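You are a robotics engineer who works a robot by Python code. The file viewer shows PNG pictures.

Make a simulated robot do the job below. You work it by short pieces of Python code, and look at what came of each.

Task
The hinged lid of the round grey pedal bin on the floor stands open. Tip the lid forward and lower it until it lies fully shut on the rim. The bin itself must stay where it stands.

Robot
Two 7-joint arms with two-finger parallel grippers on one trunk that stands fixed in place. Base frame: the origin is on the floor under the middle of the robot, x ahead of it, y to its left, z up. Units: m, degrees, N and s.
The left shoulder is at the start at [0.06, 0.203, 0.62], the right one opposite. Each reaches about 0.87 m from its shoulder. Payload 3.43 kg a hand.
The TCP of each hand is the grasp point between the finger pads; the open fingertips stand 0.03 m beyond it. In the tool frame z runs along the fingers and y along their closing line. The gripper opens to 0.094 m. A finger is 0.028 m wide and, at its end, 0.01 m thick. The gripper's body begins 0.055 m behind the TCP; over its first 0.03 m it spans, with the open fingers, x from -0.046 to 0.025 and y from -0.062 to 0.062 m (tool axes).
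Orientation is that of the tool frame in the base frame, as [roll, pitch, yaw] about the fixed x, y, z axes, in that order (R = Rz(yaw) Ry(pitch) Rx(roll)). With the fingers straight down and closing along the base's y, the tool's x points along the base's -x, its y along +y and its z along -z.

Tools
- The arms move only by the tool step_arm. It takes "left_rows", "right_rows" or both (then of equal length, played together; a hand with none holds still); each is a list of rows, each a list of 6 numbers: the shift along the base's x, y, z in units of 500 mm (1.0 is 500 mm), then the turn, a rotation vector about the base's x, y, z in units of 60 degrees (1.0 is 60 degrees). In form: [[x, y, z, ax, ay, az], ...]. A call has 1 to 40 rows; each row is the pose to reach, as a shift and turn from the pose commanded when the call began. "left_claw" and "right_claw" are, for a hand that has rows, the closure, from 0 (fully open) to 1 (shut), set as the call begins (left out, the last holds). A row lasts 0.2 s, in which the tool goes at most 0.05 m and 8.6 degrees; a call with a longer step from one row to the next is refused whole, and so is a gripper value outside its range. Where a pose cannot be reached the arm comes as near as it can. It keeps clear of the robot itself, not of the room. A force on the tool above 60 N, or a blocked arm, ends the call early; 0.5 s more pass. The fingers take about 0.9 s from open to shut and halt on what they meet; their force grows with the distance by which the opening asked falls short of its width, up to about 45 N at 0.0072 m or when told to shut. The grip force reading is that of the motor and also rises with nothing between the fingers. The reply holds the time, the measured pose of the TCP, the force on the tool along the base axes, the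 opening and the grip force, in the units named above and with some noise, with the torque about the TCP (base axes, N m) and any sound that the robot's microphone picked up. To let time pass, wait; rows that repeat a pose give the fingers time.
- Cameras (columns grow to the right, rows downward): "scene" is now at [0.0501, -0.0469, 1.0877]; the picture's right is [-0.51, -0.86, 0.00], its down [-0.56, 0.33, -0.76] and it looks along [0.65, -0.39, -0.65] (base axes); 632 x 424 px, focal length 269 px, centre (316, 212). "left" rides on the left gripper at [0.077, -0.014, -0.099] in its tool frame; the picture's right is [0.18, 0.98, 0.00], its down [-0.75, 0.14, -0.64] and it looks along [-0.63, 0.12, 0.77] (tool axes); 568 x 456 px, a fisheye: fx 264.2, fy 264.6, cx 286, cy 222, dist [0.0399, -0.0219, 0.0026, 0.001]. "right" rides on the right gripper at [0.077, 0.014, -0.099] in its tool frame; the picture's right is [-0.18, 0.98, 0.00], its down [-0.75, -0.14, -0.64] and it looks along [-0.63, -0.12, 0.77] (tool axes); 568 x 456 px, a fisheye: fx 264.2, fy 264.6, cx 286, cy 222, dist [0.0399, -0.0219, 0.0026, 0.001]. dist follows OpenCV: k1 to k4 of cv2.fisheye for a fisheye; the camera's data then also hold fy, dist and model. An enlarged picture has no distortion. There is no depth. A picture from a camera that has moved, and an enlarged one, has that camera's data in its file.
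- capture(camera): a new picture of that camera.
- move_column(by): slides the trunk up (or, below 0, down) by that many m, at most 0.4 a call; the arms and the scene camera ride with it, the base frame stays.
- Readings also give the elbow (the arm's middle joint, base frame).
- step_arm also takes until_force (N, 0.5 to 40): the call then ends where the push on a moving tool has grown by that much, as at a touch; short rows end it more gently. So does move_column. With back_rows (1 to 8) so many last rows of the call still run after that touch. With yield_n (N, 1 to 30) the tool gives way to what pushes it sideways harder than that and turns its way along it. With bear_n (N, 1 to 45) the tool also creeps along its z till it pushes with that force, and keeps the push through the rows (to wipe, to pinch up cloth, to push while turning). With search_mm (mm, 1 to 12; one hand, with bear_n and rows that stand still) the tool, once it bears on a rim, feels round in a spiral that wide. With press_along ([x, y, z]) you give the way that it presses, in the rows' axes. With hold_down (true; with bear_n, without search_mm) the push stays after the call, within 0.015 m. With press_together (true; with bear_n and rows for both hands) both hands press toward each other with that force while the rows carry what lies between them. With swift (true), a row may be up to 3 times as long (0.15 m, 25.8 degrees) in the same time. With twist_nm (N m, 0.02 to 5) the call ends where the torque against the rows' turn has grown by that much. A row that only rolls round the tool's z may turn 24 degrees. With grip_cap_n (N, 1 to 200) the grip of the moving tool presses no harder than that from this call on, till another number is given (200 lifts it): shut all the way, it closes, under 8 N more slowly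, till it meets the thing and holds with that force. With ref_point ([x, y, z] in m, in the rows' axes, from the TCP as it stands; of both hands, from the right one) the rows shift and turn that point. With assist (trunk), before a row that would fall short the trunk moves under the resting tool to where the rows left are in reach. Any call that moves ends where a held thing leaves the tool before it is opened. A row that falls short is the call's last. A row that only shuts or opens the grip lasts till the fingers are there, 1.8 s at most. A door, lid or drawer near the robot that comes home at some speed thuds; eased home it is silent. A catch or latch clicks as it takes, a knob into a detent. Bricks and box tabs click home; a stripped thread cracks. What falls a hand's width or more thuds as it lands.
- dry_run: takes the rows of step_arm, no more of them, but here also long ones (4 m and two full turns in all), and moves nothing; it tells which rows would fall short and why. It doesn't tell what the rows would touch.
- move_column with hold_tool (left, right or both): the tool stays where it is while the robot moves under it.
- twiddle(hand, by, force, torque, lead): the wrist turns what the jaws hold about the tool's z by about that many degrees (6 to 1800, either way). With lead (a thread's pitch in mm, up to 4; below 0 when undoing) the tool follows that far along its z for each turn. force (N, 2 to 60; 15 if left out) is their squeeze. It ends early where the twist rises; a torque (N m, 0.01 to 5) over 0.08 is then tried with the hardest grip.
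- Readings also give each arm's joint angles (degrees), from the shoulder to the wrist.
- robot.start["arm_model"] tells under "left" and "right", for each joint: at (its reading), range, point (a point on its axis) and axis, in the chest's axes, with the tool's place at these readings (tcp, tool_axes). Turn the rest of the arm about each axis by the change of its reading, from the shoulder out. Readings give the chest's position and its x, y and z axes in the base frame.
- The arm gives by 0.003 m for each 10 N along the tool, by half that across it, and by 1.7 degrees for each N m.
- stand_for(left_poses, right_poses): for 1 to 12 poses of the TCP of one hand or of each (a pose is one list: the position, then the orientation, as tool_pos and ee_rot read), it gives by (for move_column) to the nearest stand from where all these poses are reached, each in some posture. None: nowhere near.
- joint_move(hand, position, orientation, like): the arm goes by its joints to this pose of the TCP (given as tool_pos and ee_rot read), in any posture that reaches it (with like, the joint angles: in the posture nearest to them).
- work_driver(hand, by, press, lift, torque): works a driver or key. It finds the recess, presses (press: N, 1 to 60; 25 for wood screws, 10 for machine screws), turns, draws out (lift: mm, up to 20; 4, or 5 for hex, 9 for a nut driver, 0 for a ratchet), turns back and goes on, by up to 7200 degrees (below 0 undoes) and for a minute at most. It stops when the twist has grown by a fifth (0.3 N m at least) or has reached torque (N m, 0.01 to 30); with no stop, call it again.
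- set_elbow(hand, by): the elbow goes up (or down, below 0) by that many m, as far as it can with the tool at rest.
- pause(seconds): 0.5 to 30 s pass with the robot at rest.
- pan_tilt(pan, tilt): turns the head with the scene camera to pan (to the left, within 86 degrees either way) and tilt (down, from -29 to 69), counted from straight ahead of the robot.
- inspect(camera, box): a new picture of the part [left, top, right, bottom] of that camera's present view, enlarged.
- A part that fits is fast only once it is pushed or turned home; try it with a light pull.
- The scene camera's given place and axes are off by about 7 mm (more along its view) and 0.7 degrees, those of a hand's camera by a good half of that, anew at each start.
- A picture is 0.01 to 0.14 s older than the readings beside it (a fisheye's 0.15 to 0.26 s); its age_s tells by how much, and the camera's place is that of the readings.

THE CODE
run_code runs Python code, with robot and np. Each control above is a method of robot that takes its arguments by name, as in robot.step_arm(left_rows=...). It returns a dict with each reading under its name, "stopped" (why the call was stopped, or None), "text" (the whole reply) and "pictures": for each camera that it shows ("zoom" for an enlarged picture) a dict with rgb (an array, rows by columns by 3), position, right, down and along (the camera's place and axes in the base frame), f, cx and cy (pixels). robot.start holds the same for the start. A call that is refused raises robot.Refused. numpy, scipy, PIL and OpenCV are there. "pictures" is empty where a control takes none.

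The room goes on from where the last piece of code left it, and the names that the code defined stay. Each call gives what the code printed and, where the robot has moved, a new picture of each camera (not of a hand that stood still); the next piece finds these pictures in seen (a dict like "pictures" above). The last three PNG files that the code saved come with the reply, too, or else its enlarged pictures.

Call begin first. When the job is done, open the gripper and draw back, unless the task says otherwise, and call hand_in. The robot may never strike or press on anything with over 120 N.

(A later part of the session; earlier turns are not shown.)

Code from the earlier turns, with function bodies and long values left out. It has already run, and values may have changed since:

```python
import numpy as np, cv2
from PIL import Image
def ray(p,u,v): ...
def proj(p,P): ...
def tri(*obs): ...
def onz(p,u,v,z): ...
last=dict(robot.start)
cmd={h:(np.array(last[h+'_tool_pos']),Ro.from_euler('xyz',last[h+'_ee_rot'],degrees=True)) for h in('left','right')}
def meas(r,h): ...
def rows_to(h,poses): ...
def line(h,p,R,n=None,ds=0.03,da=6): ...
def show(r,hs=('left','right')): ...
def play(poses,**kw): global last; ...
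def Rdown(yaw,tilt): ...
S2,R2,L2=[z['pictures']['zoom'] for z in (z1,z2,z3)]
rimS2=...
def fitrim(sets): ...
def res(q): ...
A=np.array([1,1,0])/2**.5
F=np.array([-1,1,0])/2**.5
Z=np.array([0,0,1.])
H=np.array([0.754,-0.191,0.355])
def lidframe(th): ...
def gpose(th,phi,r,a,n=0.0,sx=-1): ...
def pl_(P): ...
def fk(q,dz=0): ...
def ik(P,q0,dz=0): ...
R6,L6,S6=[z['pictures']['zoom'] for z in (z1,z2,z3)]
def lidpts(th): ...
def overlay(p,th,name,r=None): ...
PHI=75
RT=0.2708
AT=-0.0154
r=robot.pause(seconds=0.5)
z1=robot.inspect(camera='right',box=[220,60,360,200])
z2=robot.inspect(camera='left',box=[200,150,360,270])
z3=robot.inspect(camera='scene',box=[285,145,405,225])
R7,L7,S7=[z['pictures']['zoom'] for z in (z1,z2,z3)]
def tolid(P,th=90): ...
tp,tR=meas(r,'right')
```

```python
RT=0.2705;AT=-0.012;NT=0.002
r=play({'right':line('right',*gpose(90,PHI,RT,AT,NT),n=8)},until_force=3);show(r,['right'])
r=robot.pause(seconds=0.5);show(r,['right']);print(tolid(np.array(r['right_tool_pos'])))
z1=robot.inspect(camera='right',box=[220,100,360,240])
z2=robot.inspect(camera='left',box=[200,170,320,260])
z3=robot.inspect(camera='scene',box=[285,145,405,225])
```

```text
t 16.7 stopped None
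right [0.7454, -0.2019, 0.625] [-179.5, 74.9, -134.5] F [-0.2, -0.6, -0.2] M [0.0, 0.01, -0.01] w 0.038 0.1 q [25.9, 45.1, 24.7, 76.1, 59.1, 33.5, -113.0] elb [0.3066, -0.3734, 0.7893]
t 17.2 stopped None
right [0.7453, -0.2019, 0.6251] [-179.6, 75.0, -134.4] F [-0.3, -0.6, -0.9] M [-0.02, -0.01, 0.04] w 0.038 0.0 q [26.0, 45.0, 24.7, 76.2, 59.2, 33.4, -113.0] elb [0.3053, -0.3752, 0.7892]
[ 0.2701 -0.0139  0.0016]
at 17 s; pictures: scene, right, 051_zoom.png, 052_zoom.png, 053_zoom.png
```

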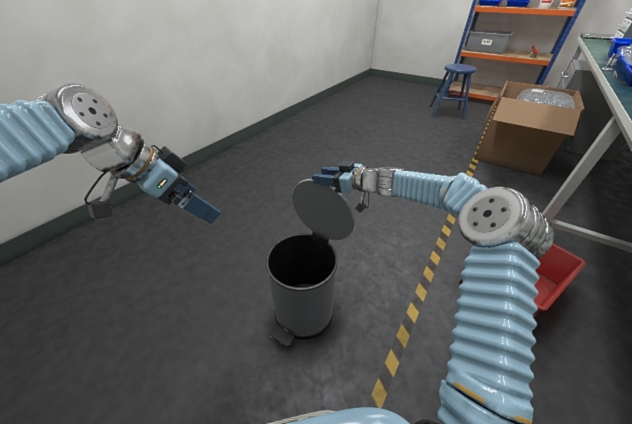

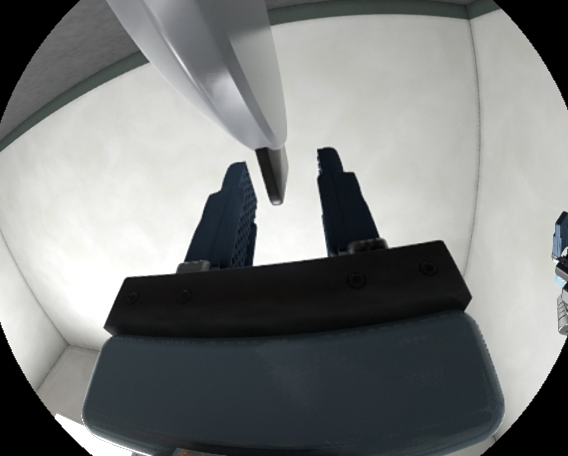

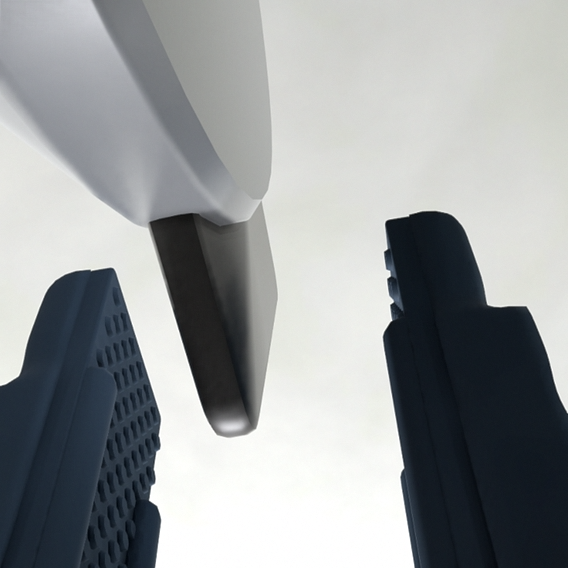

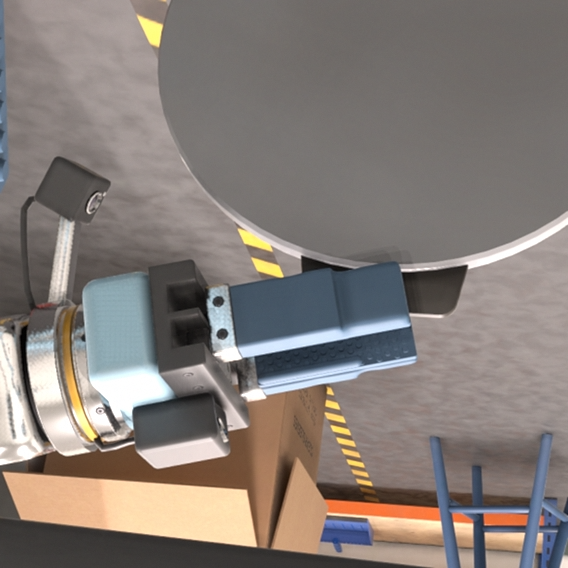

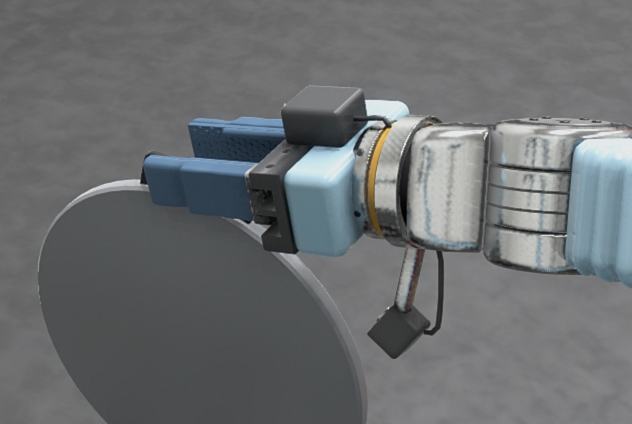

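```python
NT=0.003
P=gpose(90,PHI,RT,AT,NT)
r=play({'right':[P]*4},right_claw=0.78);show(r,['right'])
r=play({'right':[P]*4},right_claw=0.875);show(r,['right'])
z1=robot.inspect(camera='right',box=[220,100,360,240])
z2=robot.inspect(camera='left',box=[220,180,320,250])
```

```text
t 18.4 stopped None
right [0.7464, -0.2005, 0.6249] [-179.8, 74.8, -134.7] F [0.0, -0.7, 0.4] M [-0.01, -0.02, -0.02] w 0.0211 0.0 q [25.8, 45.1, 24.6, 75.9, 59.0, 33.6, -112.7] elb [0.3062, -0.3721, 0.7902]
t 19.6 stopped None
right [0.7462, -0.2006, 0.6251] [-180.0, 74.9, -134.9] F [0.5, -0.4, -0.6] M [-0.01, 0.02, 0.0] w 0.0121 0.1 q [25.8, 45.1, 24.5, 75.9, 59.0, 33.6, -112.6] elb [0.3074, -0.3756, 0.7918]
at 20 s; pictures: scene, right, 057_zoom.png, 058_zoom.png
```

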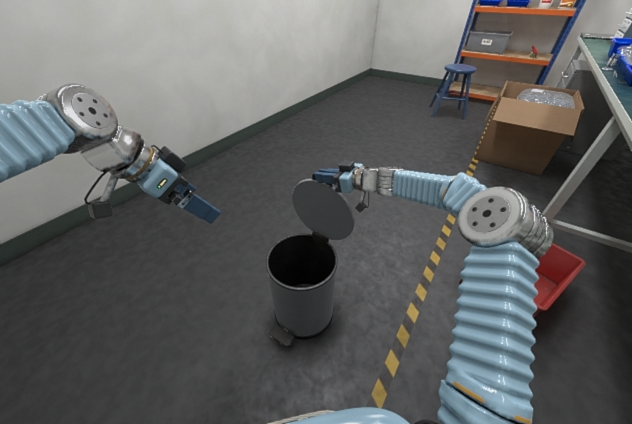

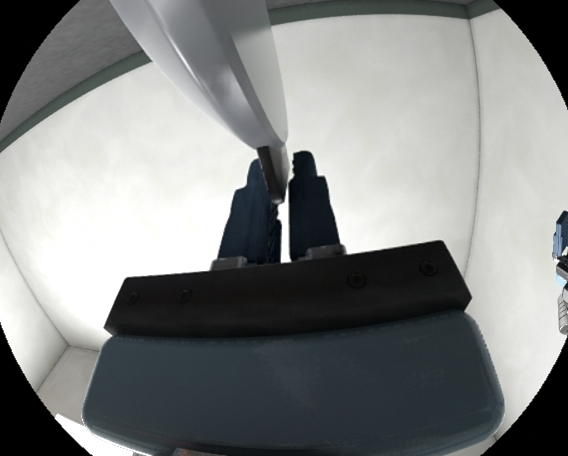

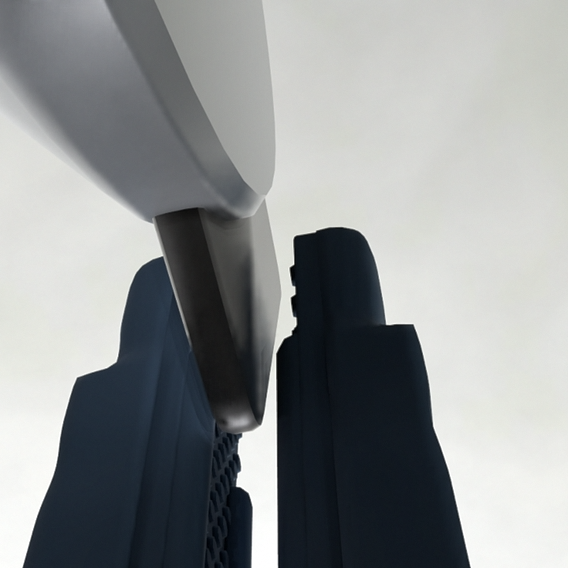

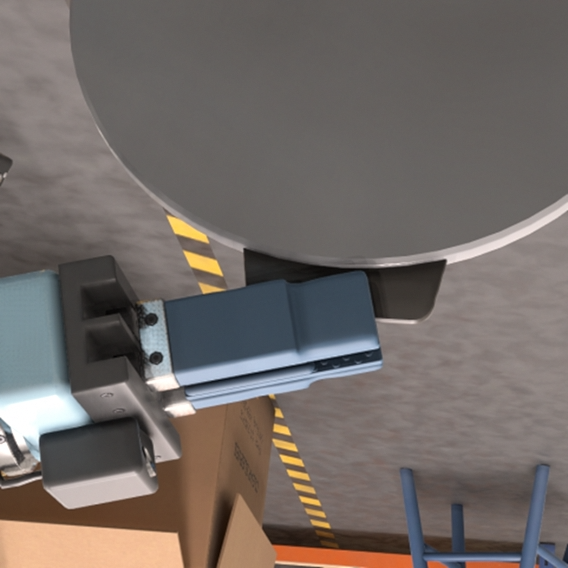

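```python
def arc(t0,t1,step=1.5,**kw):
    n=int(np.ceil(abs(t1-t0)/step))
    r=play({'right':[gpose(t,PHI,RT,AT,NT) for t in np.linspace(t0,t1,n+1)[1:]]},**kw)
    show(r,['right'])
    d=np.array(r['right_tool_pos'])-H;print('angle',np.degrees(np.arctan2(d@Z,d@F)-np.arctan2(NT,RT)),'r',np.hypot(d@Z,d@F),'a',d@A)
    print([l for l in r['text'].split('\n') if 'sound' in l or 'short' in l or 'heard' in l])
    return r
r=arc(90,70,until_force=6)
z1=robot.inspect(camera='right',box=[220,100,360,240])
z2=robot.inspect(camera='scene',box=[250,150,400,350])
```

```text
t 24.1 stopped None
right [0.6807, -0.1373, 0.6109] [-124.7, 65.3, -82.4] F [-0.1, -0.5, -0.3] M [0.01, 0.02, 0.02] w 0.0121 0.1 q [52.6, 64.1, 75.9, 102.3, 68.6, -11.5, -169.7] elb [0.2775, -0.4642, 0.6774]
angle 70.02716545903101 r 0.27119976032437787 a -0.013859292911256357
[]
at 24 s; pictures: scene, right, 061_zoom.png, 062_zoom.png
```

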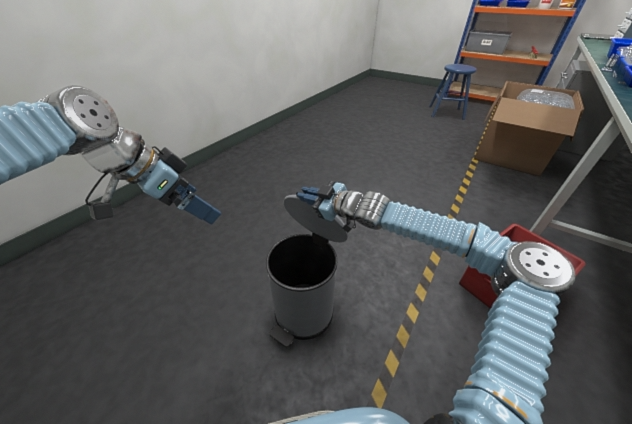

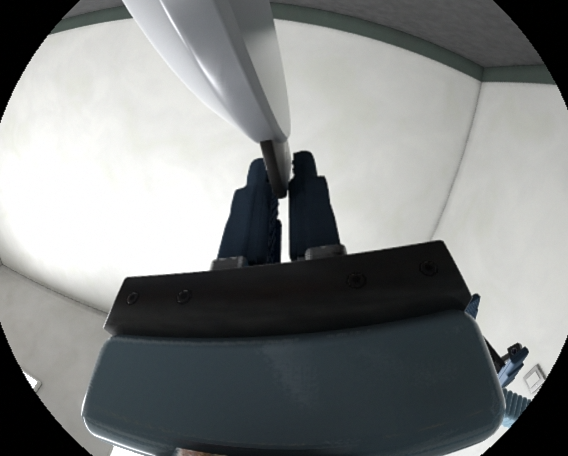

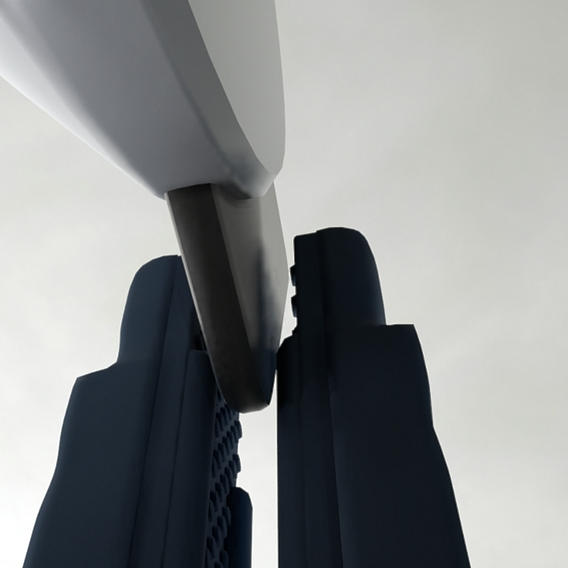

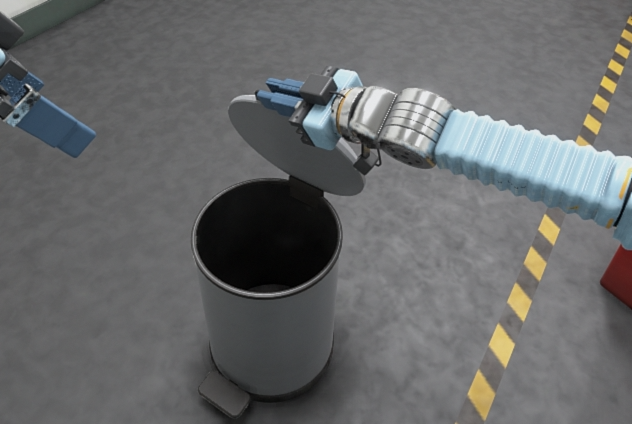

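```python
print(robot.dry_run(right_rows=rows_to('right',[gpose(t,PHI,RT,AT,NT) for t in np.linspace(68,-3,36)]))['text'])
q=np.array(last['right_joint angles'],float)
for t in np.linspace(70,0,15):
    q=ik(gpose(t,PHI,RT,AT,NT),q);p,R,pts=fk(q);print(t,q.round(0),'elb',pts[3].round(2),'wr',pts[5].round(2))
```

```text
every row is in reach
70.0 [  52.   64.   75.  102.   70.  -11. -170.] elb [ 0.28 -0.46  0.68] wr [ 0.53 -0.26  0.66]
65.0 [  54.   71.   81.  107.   55.  -20. -167.] elb [ 0.28 -0.47  0.64] wr [ 0.51 -0.24  0.65]
60.0 [  55.   76.   83.  111.   45.  -26. -165.] elb [ 0.28 -0.47  0.61] wr [ 0.49 -0.23  0.64]
55.0 [  55.   81.   84.  115.   36.  -30. -165.] elb [ 0.29 -0.46  0.58] wr [ 0.48 -0.21  0.62]
50.0 [  55.   84.   83.  119.   28.  -34. -166.] elb [ 0.29 -0.46  0.56] wr [ 0.46 -0.19  0.6 ]
45.0 [  55.   88.   81.  122.   21.  -38. -167.] elb [ 0.29 -0.45  0.54] wr [ 0.45 -0.18  0.59]
40.0 [  56.   91.   79.  124.   14.  -40. -169.] elb [ 0.28 -0.44  0.52] wr [ 0.43 -0.17  0.57]
35.0 [  56.   94.   76.  125.    7.  -42. -171.] elb [ 0.28 -0.44  0.5 ] wr [ 0.42 -0.15  0.54]
30.0 [  56.   96.   72.  126.   -1.  -43. -172.] elb [ 0.28 -0.43  0.48] wr [ 0.41 -0.14  0.52]
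25.0 [  56.   98.   68.  126.   -9.  -44. -172.] elb [ 0.28 -0.43  0.47] wr [ 0.4  -0.13  0.49]
20.0 [  56.  100.   64.  125.  -17.  -44. -172.] elb [ 0.28 -0.42  0.46] wr [ 0.39 -0.13  0.47]
15.0 [  56.  102.   60.  123.  -25.  -45. -172.] elb [ 0.27 -0.42  0.45] wr [ 0.39 -0.12  0.44]
10.0 [  57.  104.   57.  121.  -33.  -44. -172.] elb [ 0.27 -0.41  0.44] wr [ 0.38 -0.11  0.41]
5.0 [  57.  106.   54.  118.  -40.  -43. -172.] elb [ 0.26 -0.41  0.43] wr [ 0.38 -0.11  0.39]
0.0 [  58.  108.   51.  114.  -48.  -42. -171.] elb [ 0.25 -0.4   0.41] wr [ 0.38 -0.11  0.36]
at 24 s; pictures: scene
```

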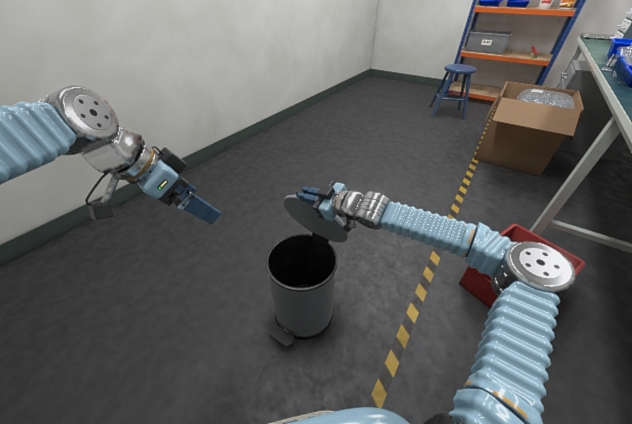

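```python
def arc2(t0,t1,r0,r1,step=1.5,**kw):
    n=int(np.ceil(abs(t1-t0)/step))
    r=play({'right':[gpose(t,PHI,rr,AT,NT) for t,rr in zip(np.linspace(t0,t1,n+1)[1:],np.linspace(r0,r1,n+1)[1:])]},**kw)
    show(r,['right'])
    d=np.array(r['right_tool_pos'])-H;print('angle',np.degrees(np.arctan2(d@Z,d@F)-np.arctan2(NT,r1)),'r',np.hypot(d@Z,d@F),'a',d@A)
    print([k for k in r if k not in robot.start],[l for l in r['text'].split('\n') if not l.startswith(('left','right','chest','head','trunk','time'))])
    return r
r=arc2(70,55,0.270,0.268,until_force=6)
z1=robot.inspect(camera='right',box=[220,100,360,240])
```

```text
t 27.5 stopped None
right [0.6354, -0.0917, 0.578] [-110.0, 52.5, -69.9] F [0.1, 0.0, -0.3] M [0.02, -0.02, 0.01] w 0.0121 0.5 q [54.1, 72.6, 77.6, 115.8, 26.2, -25.9, -148.9] elb [0.281, -0.4622, 0.6275]
angle 54.716692907424104 r 0.27105203374997944 a -0.013647160876900388
["right joints allow a turn about the tool's z of"] []
at 27 s; pictures: scene, right, 067_zoom.png
```

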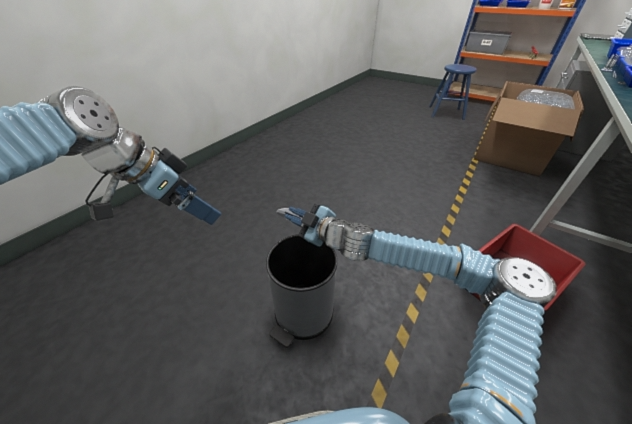

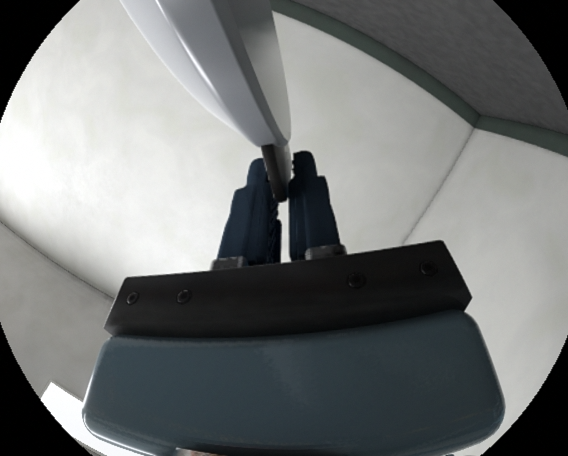

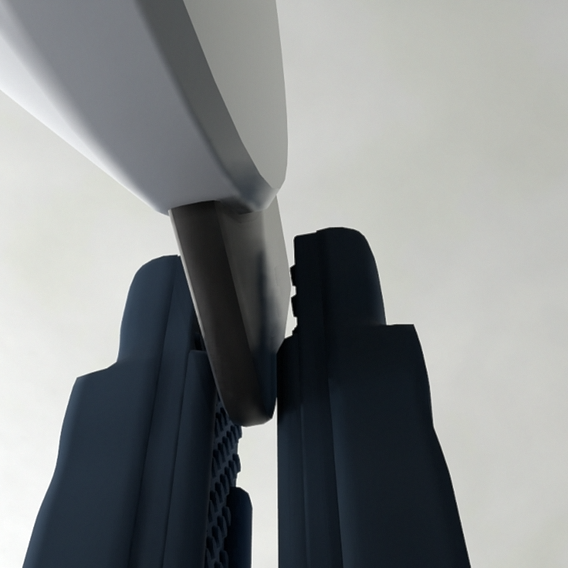

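```python
print(last['text'])
r=arc2(55,35,0.268,0.2675,until_force=6)
z1=robot.inspect(camera='right',box=[220,100,360,240])
z2=robot.inspect(camera='left',box=[200,0,380,160])
```

```text
time_s: 27.5
left_tool_pos: [0.5181, 0.1201, 0.7625]
left_ee_rot: [180.0, 30.0, 121.9]
left_ft_force: [0.3, -0.5, 0.6]
left_moment: [0.0, 0.03, 0.02]
left_gripper_width: 0.0941
left_grasp_force: 0.0
left_joint angles: [-12.4, 10.4, 2.7, 91.6, 1.4, 61.5, -46.4]
left_elbow: [0.1569, 0.2963, 0.9417]
right_tool_pos: [0.6354, -0.0917, 0.578]
right_ee_rot: [-110.0, 52.5, -69.9]
right_ft_force: [0.1, 0.0, -0.3]
right_moment: [0.02, -0.02, 0.01]
right_gripper_width: 0.0121
right_grasp_force: 0.5
right_joint angles: [54.1, 72.6, 77.6, 115.8, 26.2, -25.9, -148.9]
right_elbow: [0.281, -0.4622, 0.6275]
right joints allow a turn about the tool's z of: [360.0, -230.0]
trunk travel left (down, up): [-0.175, 0.075]
chest position: [0.0017, -0.0011, 0.6213]
chest axes: [[1.0, 0.0, -0.0025], [0.0, 1.0, 0.0004], [0.0025, -0.0004, 1.0]]
head pan, tilt: [-12.0, 40.0]
t 31.7 stopped None
right [0.5892, -0.0449, 0.5112] [-100.2, 33.7, -63.0] F [-1.1, 1.4, 0.3] M [0.01, -0.02, -0.01] w 0.0121 0.2 q [51.3, 79.8, 67.1, 125.4, -3.9, -41.7, -147.5] elb [0.2982, -0.4501, 0.5814]
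angle 34.75195042090065 r 0.2696810060052432 a -0.013222896808188476
["right joints allow a turn about the tool's z of"] []
at 32 s; pictures: scene, right, 070_zoom.png, 071_zoom.png
```

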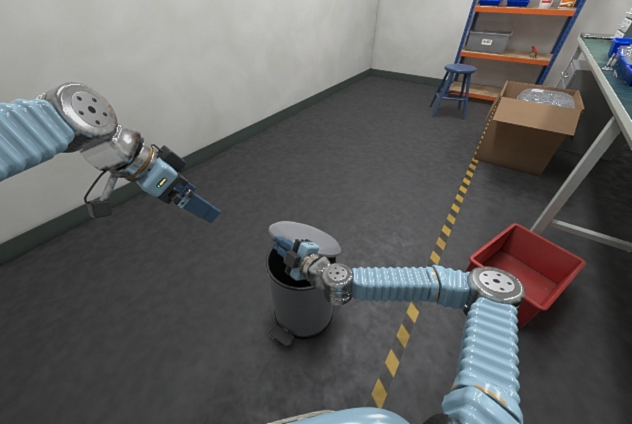

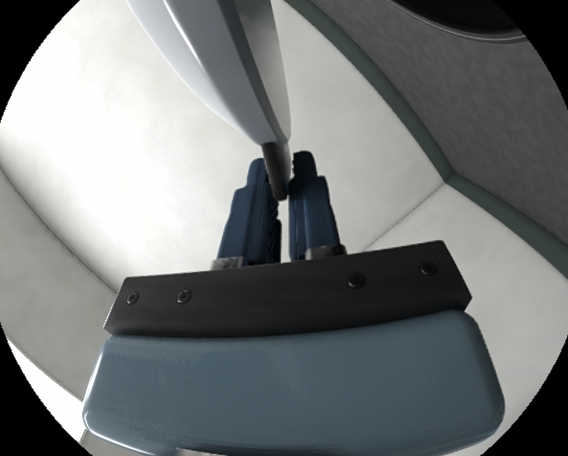

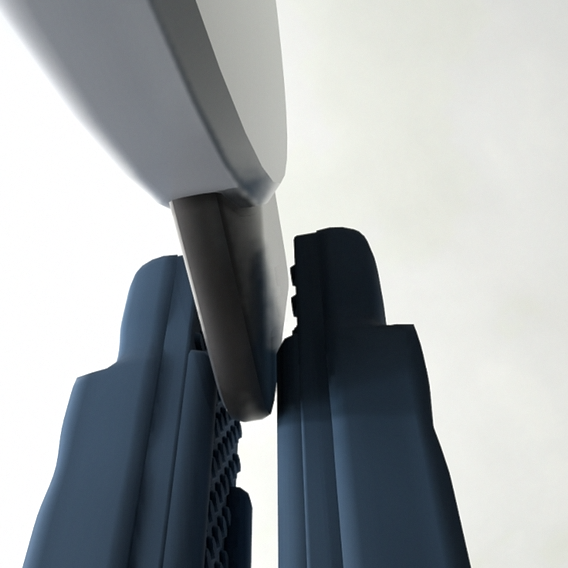

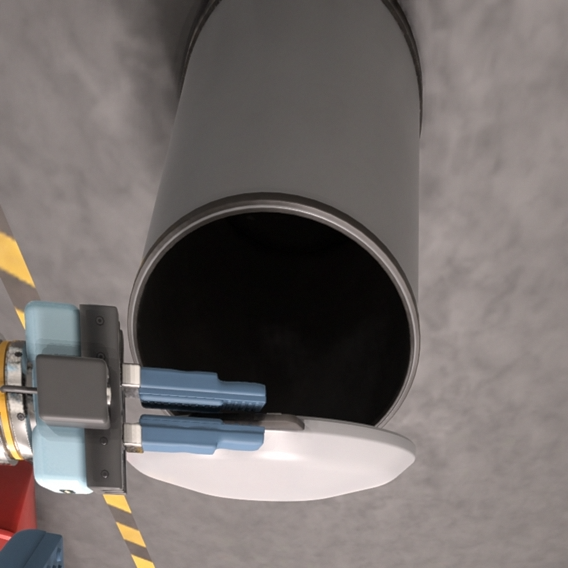

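```python
r=arc2(35,10,0.2675,0.267,until_force=6)
z1=robot.inspect(camera='right',box=[220,60,400,240])
z2=robot.inspect(camera='scene',box=[250,220,370,350])
```

```text
t 36.8 stopped None
right [0.5571, -0.0143, 0.4033] [-92.7, 9.8, -60.2] F [0.1, 0.2, -1.7] M [0.02, -0.02, -0.04] w 0.0122 0.8 q [45.5, 88.5, 46.0, 121.1, -36.6, -55.4, -150.6] elb [0.3192, -0.4085, 0.5301]
angle 9.717390620151694 r 0.26855422171323234 a -0.014283556979968233
["right joints allow a turn about the tool's z of"] []
at 37 s; pictures: scene, right, 074_zoom.png, 075_zoom.png
```

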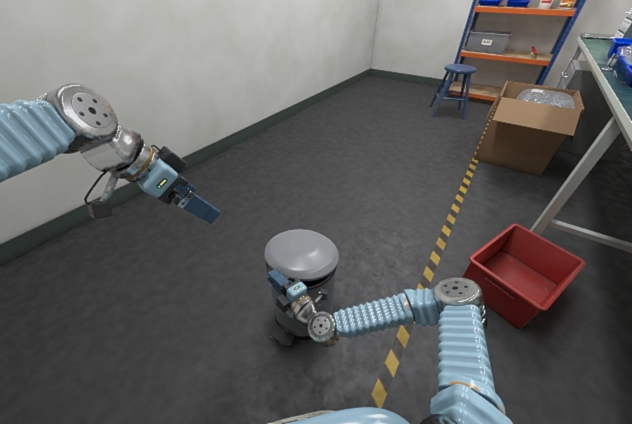

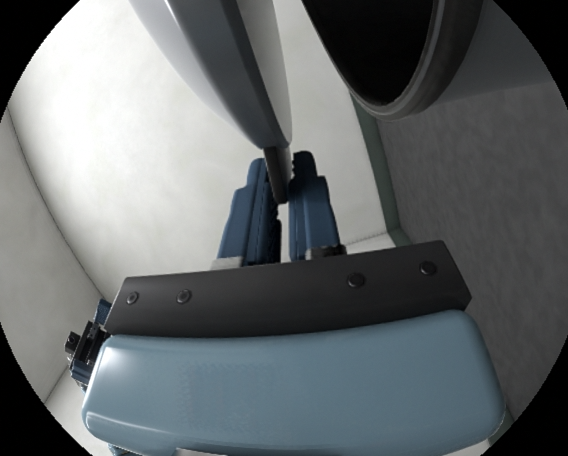

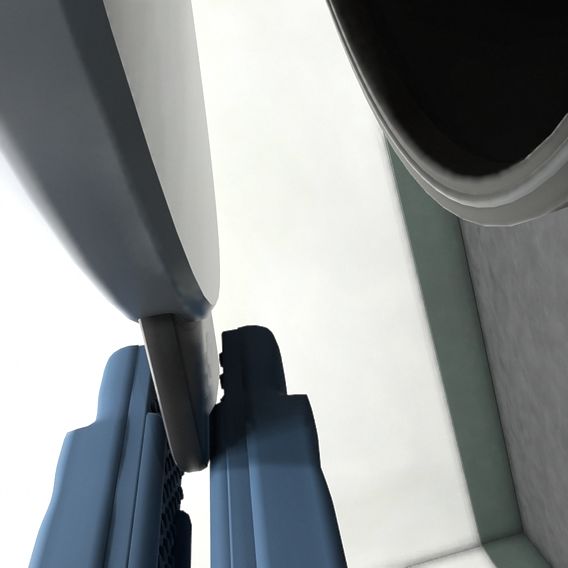

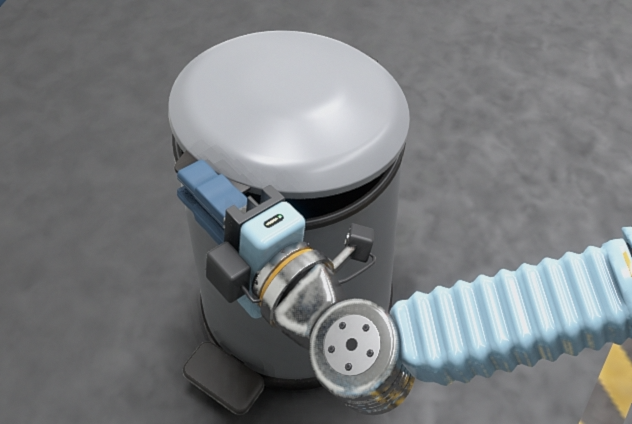

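```python
r=arc2(10,3,0.267,0.269,step=0.6,until_force=3)
z1=robot.inspect(camera='right',box=[220,80,380,240])
```

```text
t 39.5 stopped None
right [0.5548, -0.0103, 0.3716] [-90.8, 3.1, -59.9] F [-0.1, -1.1, -2.3] M [-0.01, 0.05, 0.02] w 0.0122 0.8 q [44.9, 92.3, 41.8, 116.7, -44.5, -57.1, -153.0] elb [0.3171, -0.3994, 0.5055]
angle 2.8971400665464553 r 0.2691422765007385 a -0.013081475451951152
["right joints allow a turn about the tool's z of"] []
at 40 s; pictures: scene, right, 078_zoom.png
```

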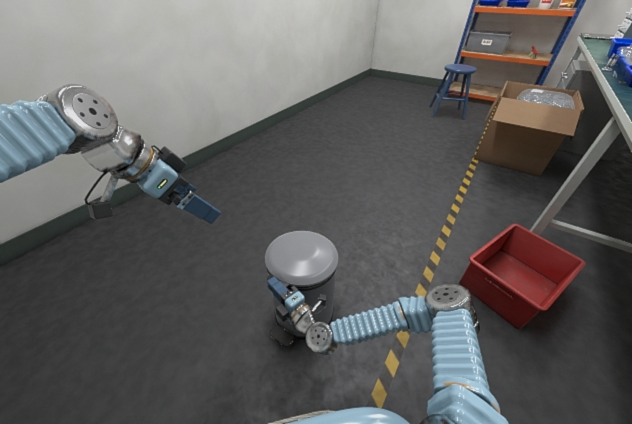

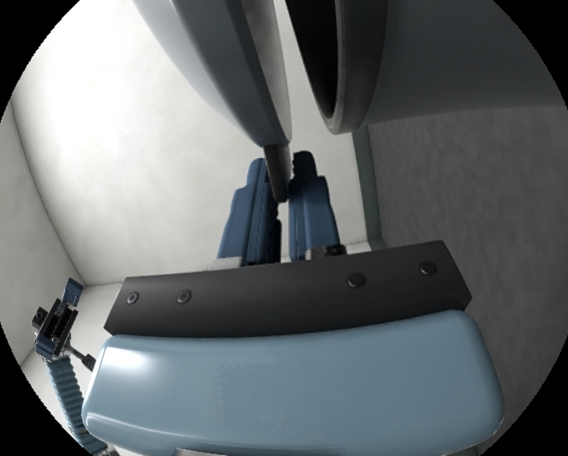

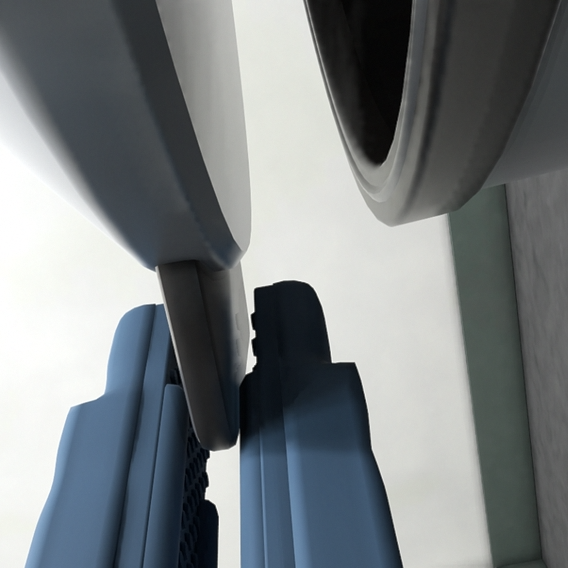

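```python
r=arc2(3,-1.2,0.269,0.269,step=0.25,until_force=4)
r=robot.pause(seconds=1);show(r,['right'])
z1=robot.inspect(camera='right',box=[220,80,380,240])
```

```text
t 43.3 stopped None
right [0.5527, -0.0091, 0.3525] [-89.8, -1.2, -60.0] F [-0.1, -0.2, 0.7] M [-0.03, -0.05, -0.02] w 0.0121 0.1 q [44.6, 94.2, 39.6, 113.9, -48.6, -57.8, -154.3] elb [0.3188, -0.3936, 0.4938]
angle -1.167575304646516 r 0.27097485123162257 a -0.013717871555019027
["right joints allow a turn about the tool's z of"] []
t 44.3 stopped None
right [0.5526, -0.0091, 0.3523] [-89.9, -1.2, -60.0] F [0.6, -0.6, -0.8] M [-0.02, 0.0, 0.02] w 0.0121 0.1 q [44.6, 94.2, 39.6, 113.9, -48.6, -57.8, -154.3] elb [0.3188, -0.3936, 0.4938]
at 44 s; pictures: scene, right, 082_zoom.png
```

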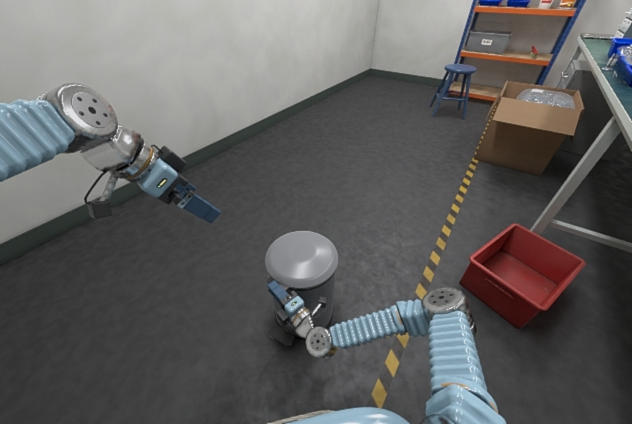

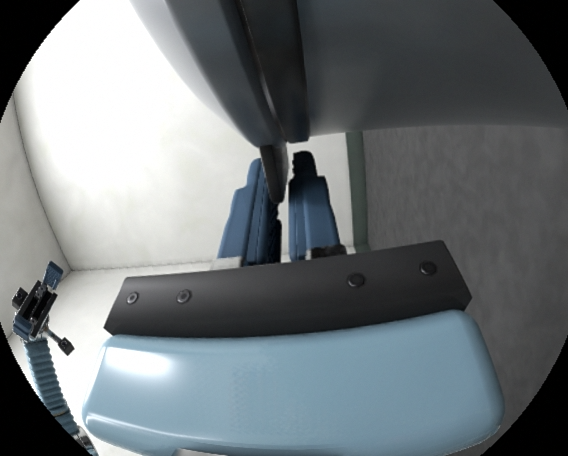

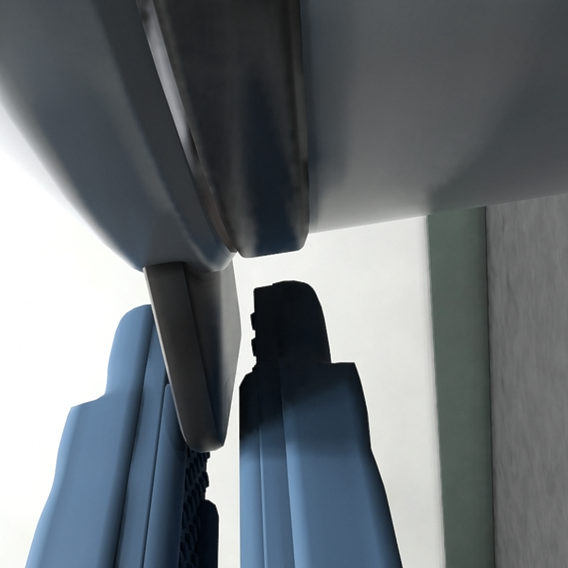

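```python
P=cmd['right']
r=play({'right':[P]*4},right_claw=0.68);show(r,['right'])
r=play({'right':line('right',P[0]+F*0.045-A*0.015,P[1],n=8)},until_force=4);show(r,['right'])
r=robot.pause(seconds=1)
z1=robot.inspect(camera='right',box=[200,0,380,180])
z2=robot.inspect(camera='scene',box=[250,220,370,350])
```

```text
t 45.5 stopped None
right [0.5529, -0.0091, 0.3527] [-89.9, -1.2, -60.0] F [-0.5, -0.2, -0.7] M [-0.01, 0.01, 0.02] w 0.0299 0.0 q [44.5, 94.1, 39.6, 114.0, -48.4, -57.7, -154.3] elb [0.3178, -0.3937, 0.493]
t 48.1 stopped None
right [0.51, 0.0115, 0.3536] [-89.9, -1.2, -60.0] F [-0.4, 1.0, -0.5] M [-0.01, -0.01, 0.0] w 0.0299 0.0 q [41.6, 95.2, 35.4, 119.4, -47.4, -66.7, -157.5] elb [0.3243, -0.3782, 0.4924]
at 49 s; pictures: scene, right, 087_zoom.png, 088_zoom.png
```

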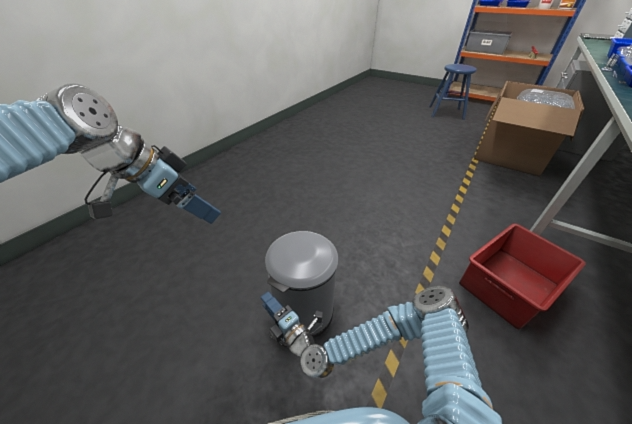

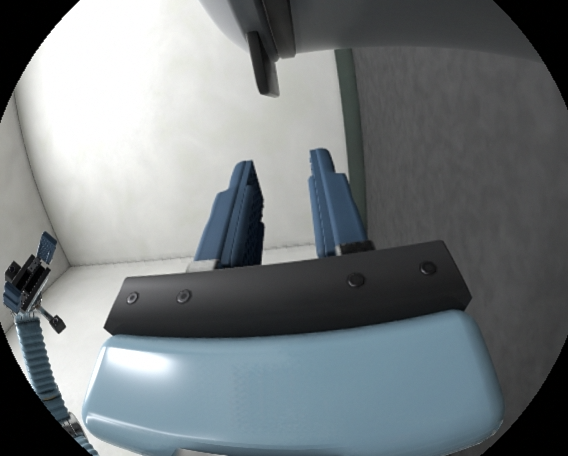

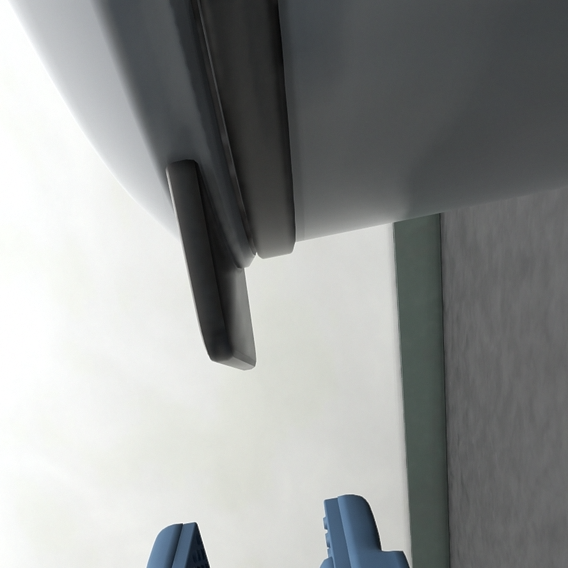

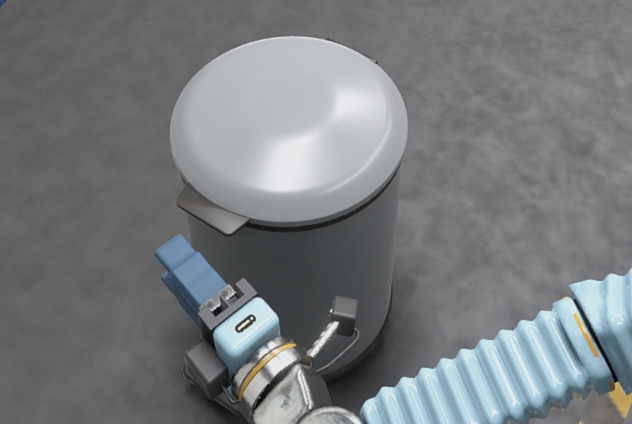

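```python
P=cmd['right']
ps=line('right',P[0]+Z*0.16,P[1],n=8)
print(robot.dry_run(right_rows=rows_to('right',ps))['text'])
r=play({'right':ps},right_claw=0.0);show(r,['right'])
ps=line('right',[0.56,-0.16,0.68],gpose(70,70,0.3,0)[1],ds=0.02,da=4)
d=robot.dry_run(right_rows=rows_to('right',ps))['text'];print(d)
if 'every row' in d:
    r=play({'right':ps});show(r,['right'])
robot.pan_tilt(pan=-10,tilt=43)
r=robot.pause(seconds=2)
S9=robot.inspect(camera='scene',box=[260,150,380,280])['pictures']['zoom']
S10=robot.inspect(camera='scene',box=[250,200,370,340])['pictures']['zoom']
im=np.ascontiguousarray(S9['rgb']).copy()
for u,v in rimS2:
    X=onz(S2,u,v,0.349);x,y=proj(S9,X)[0];cv2.circle(im,(int(x),int(y)),2,(0,255,0),-1)
Image.fromarray(im).save('a.png');Image.fromarray(S10['rgb']).save('b.png')
```

```text
every row is in reach
t 51.7 stopped None
right [0.5096, 0.0115, 0.5118] [-89.9, -1.0, -59.8] F [-0.4, -0.1, 0.3] M [0.0, 0.0, 0.03] w 0.0942 0.0 q [28.8, 67.7, 43.0, 136.7, -22.1, -75.0, -151.6] elb [0.3575, -0.3674, 0.6719]
every row is in reach
t 56.0 stopped None
right [0.5576, -0.162, 0.6798] [-133.1, 62.4, -91.5] F [0.6, 0.1, 0.3] M [0.02, 0.01, -0.01] w 0.0942 0.0 q [72.0, 32.9, 84.0, 124.2, 25.3, -3.2, -102.0] elb [0.1532, -0.4587, 0.8324]
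at 59 s; pictures: scene, right, a.png, b.png
```

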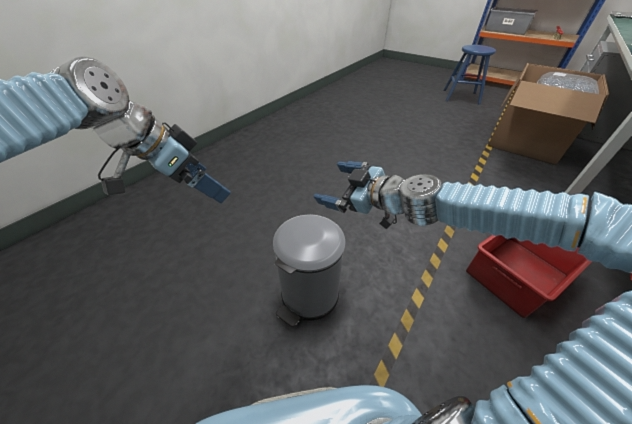

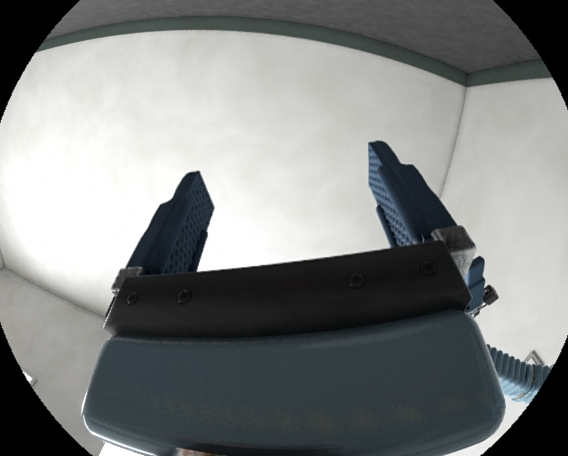

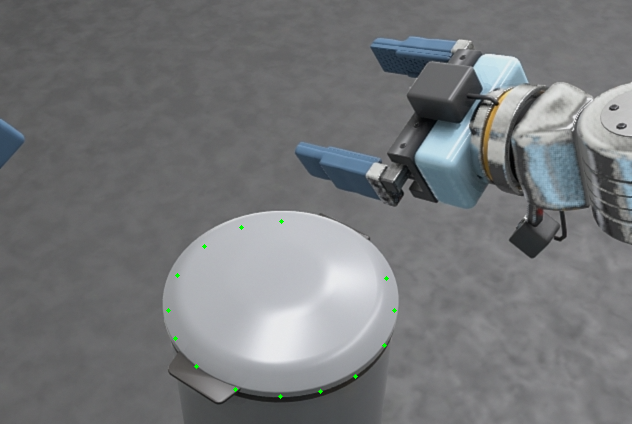

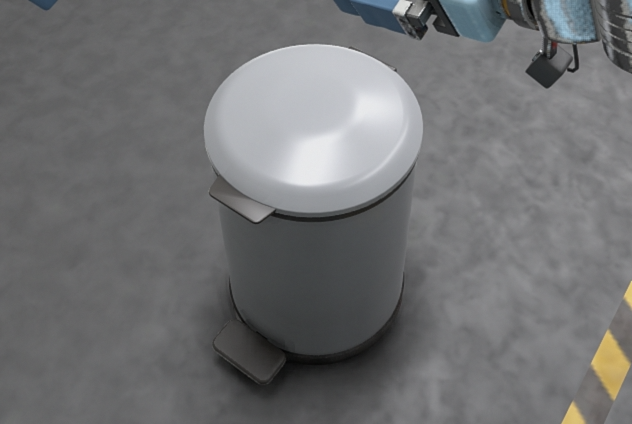

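Request:
hand_in()

```text
Handed in.
```

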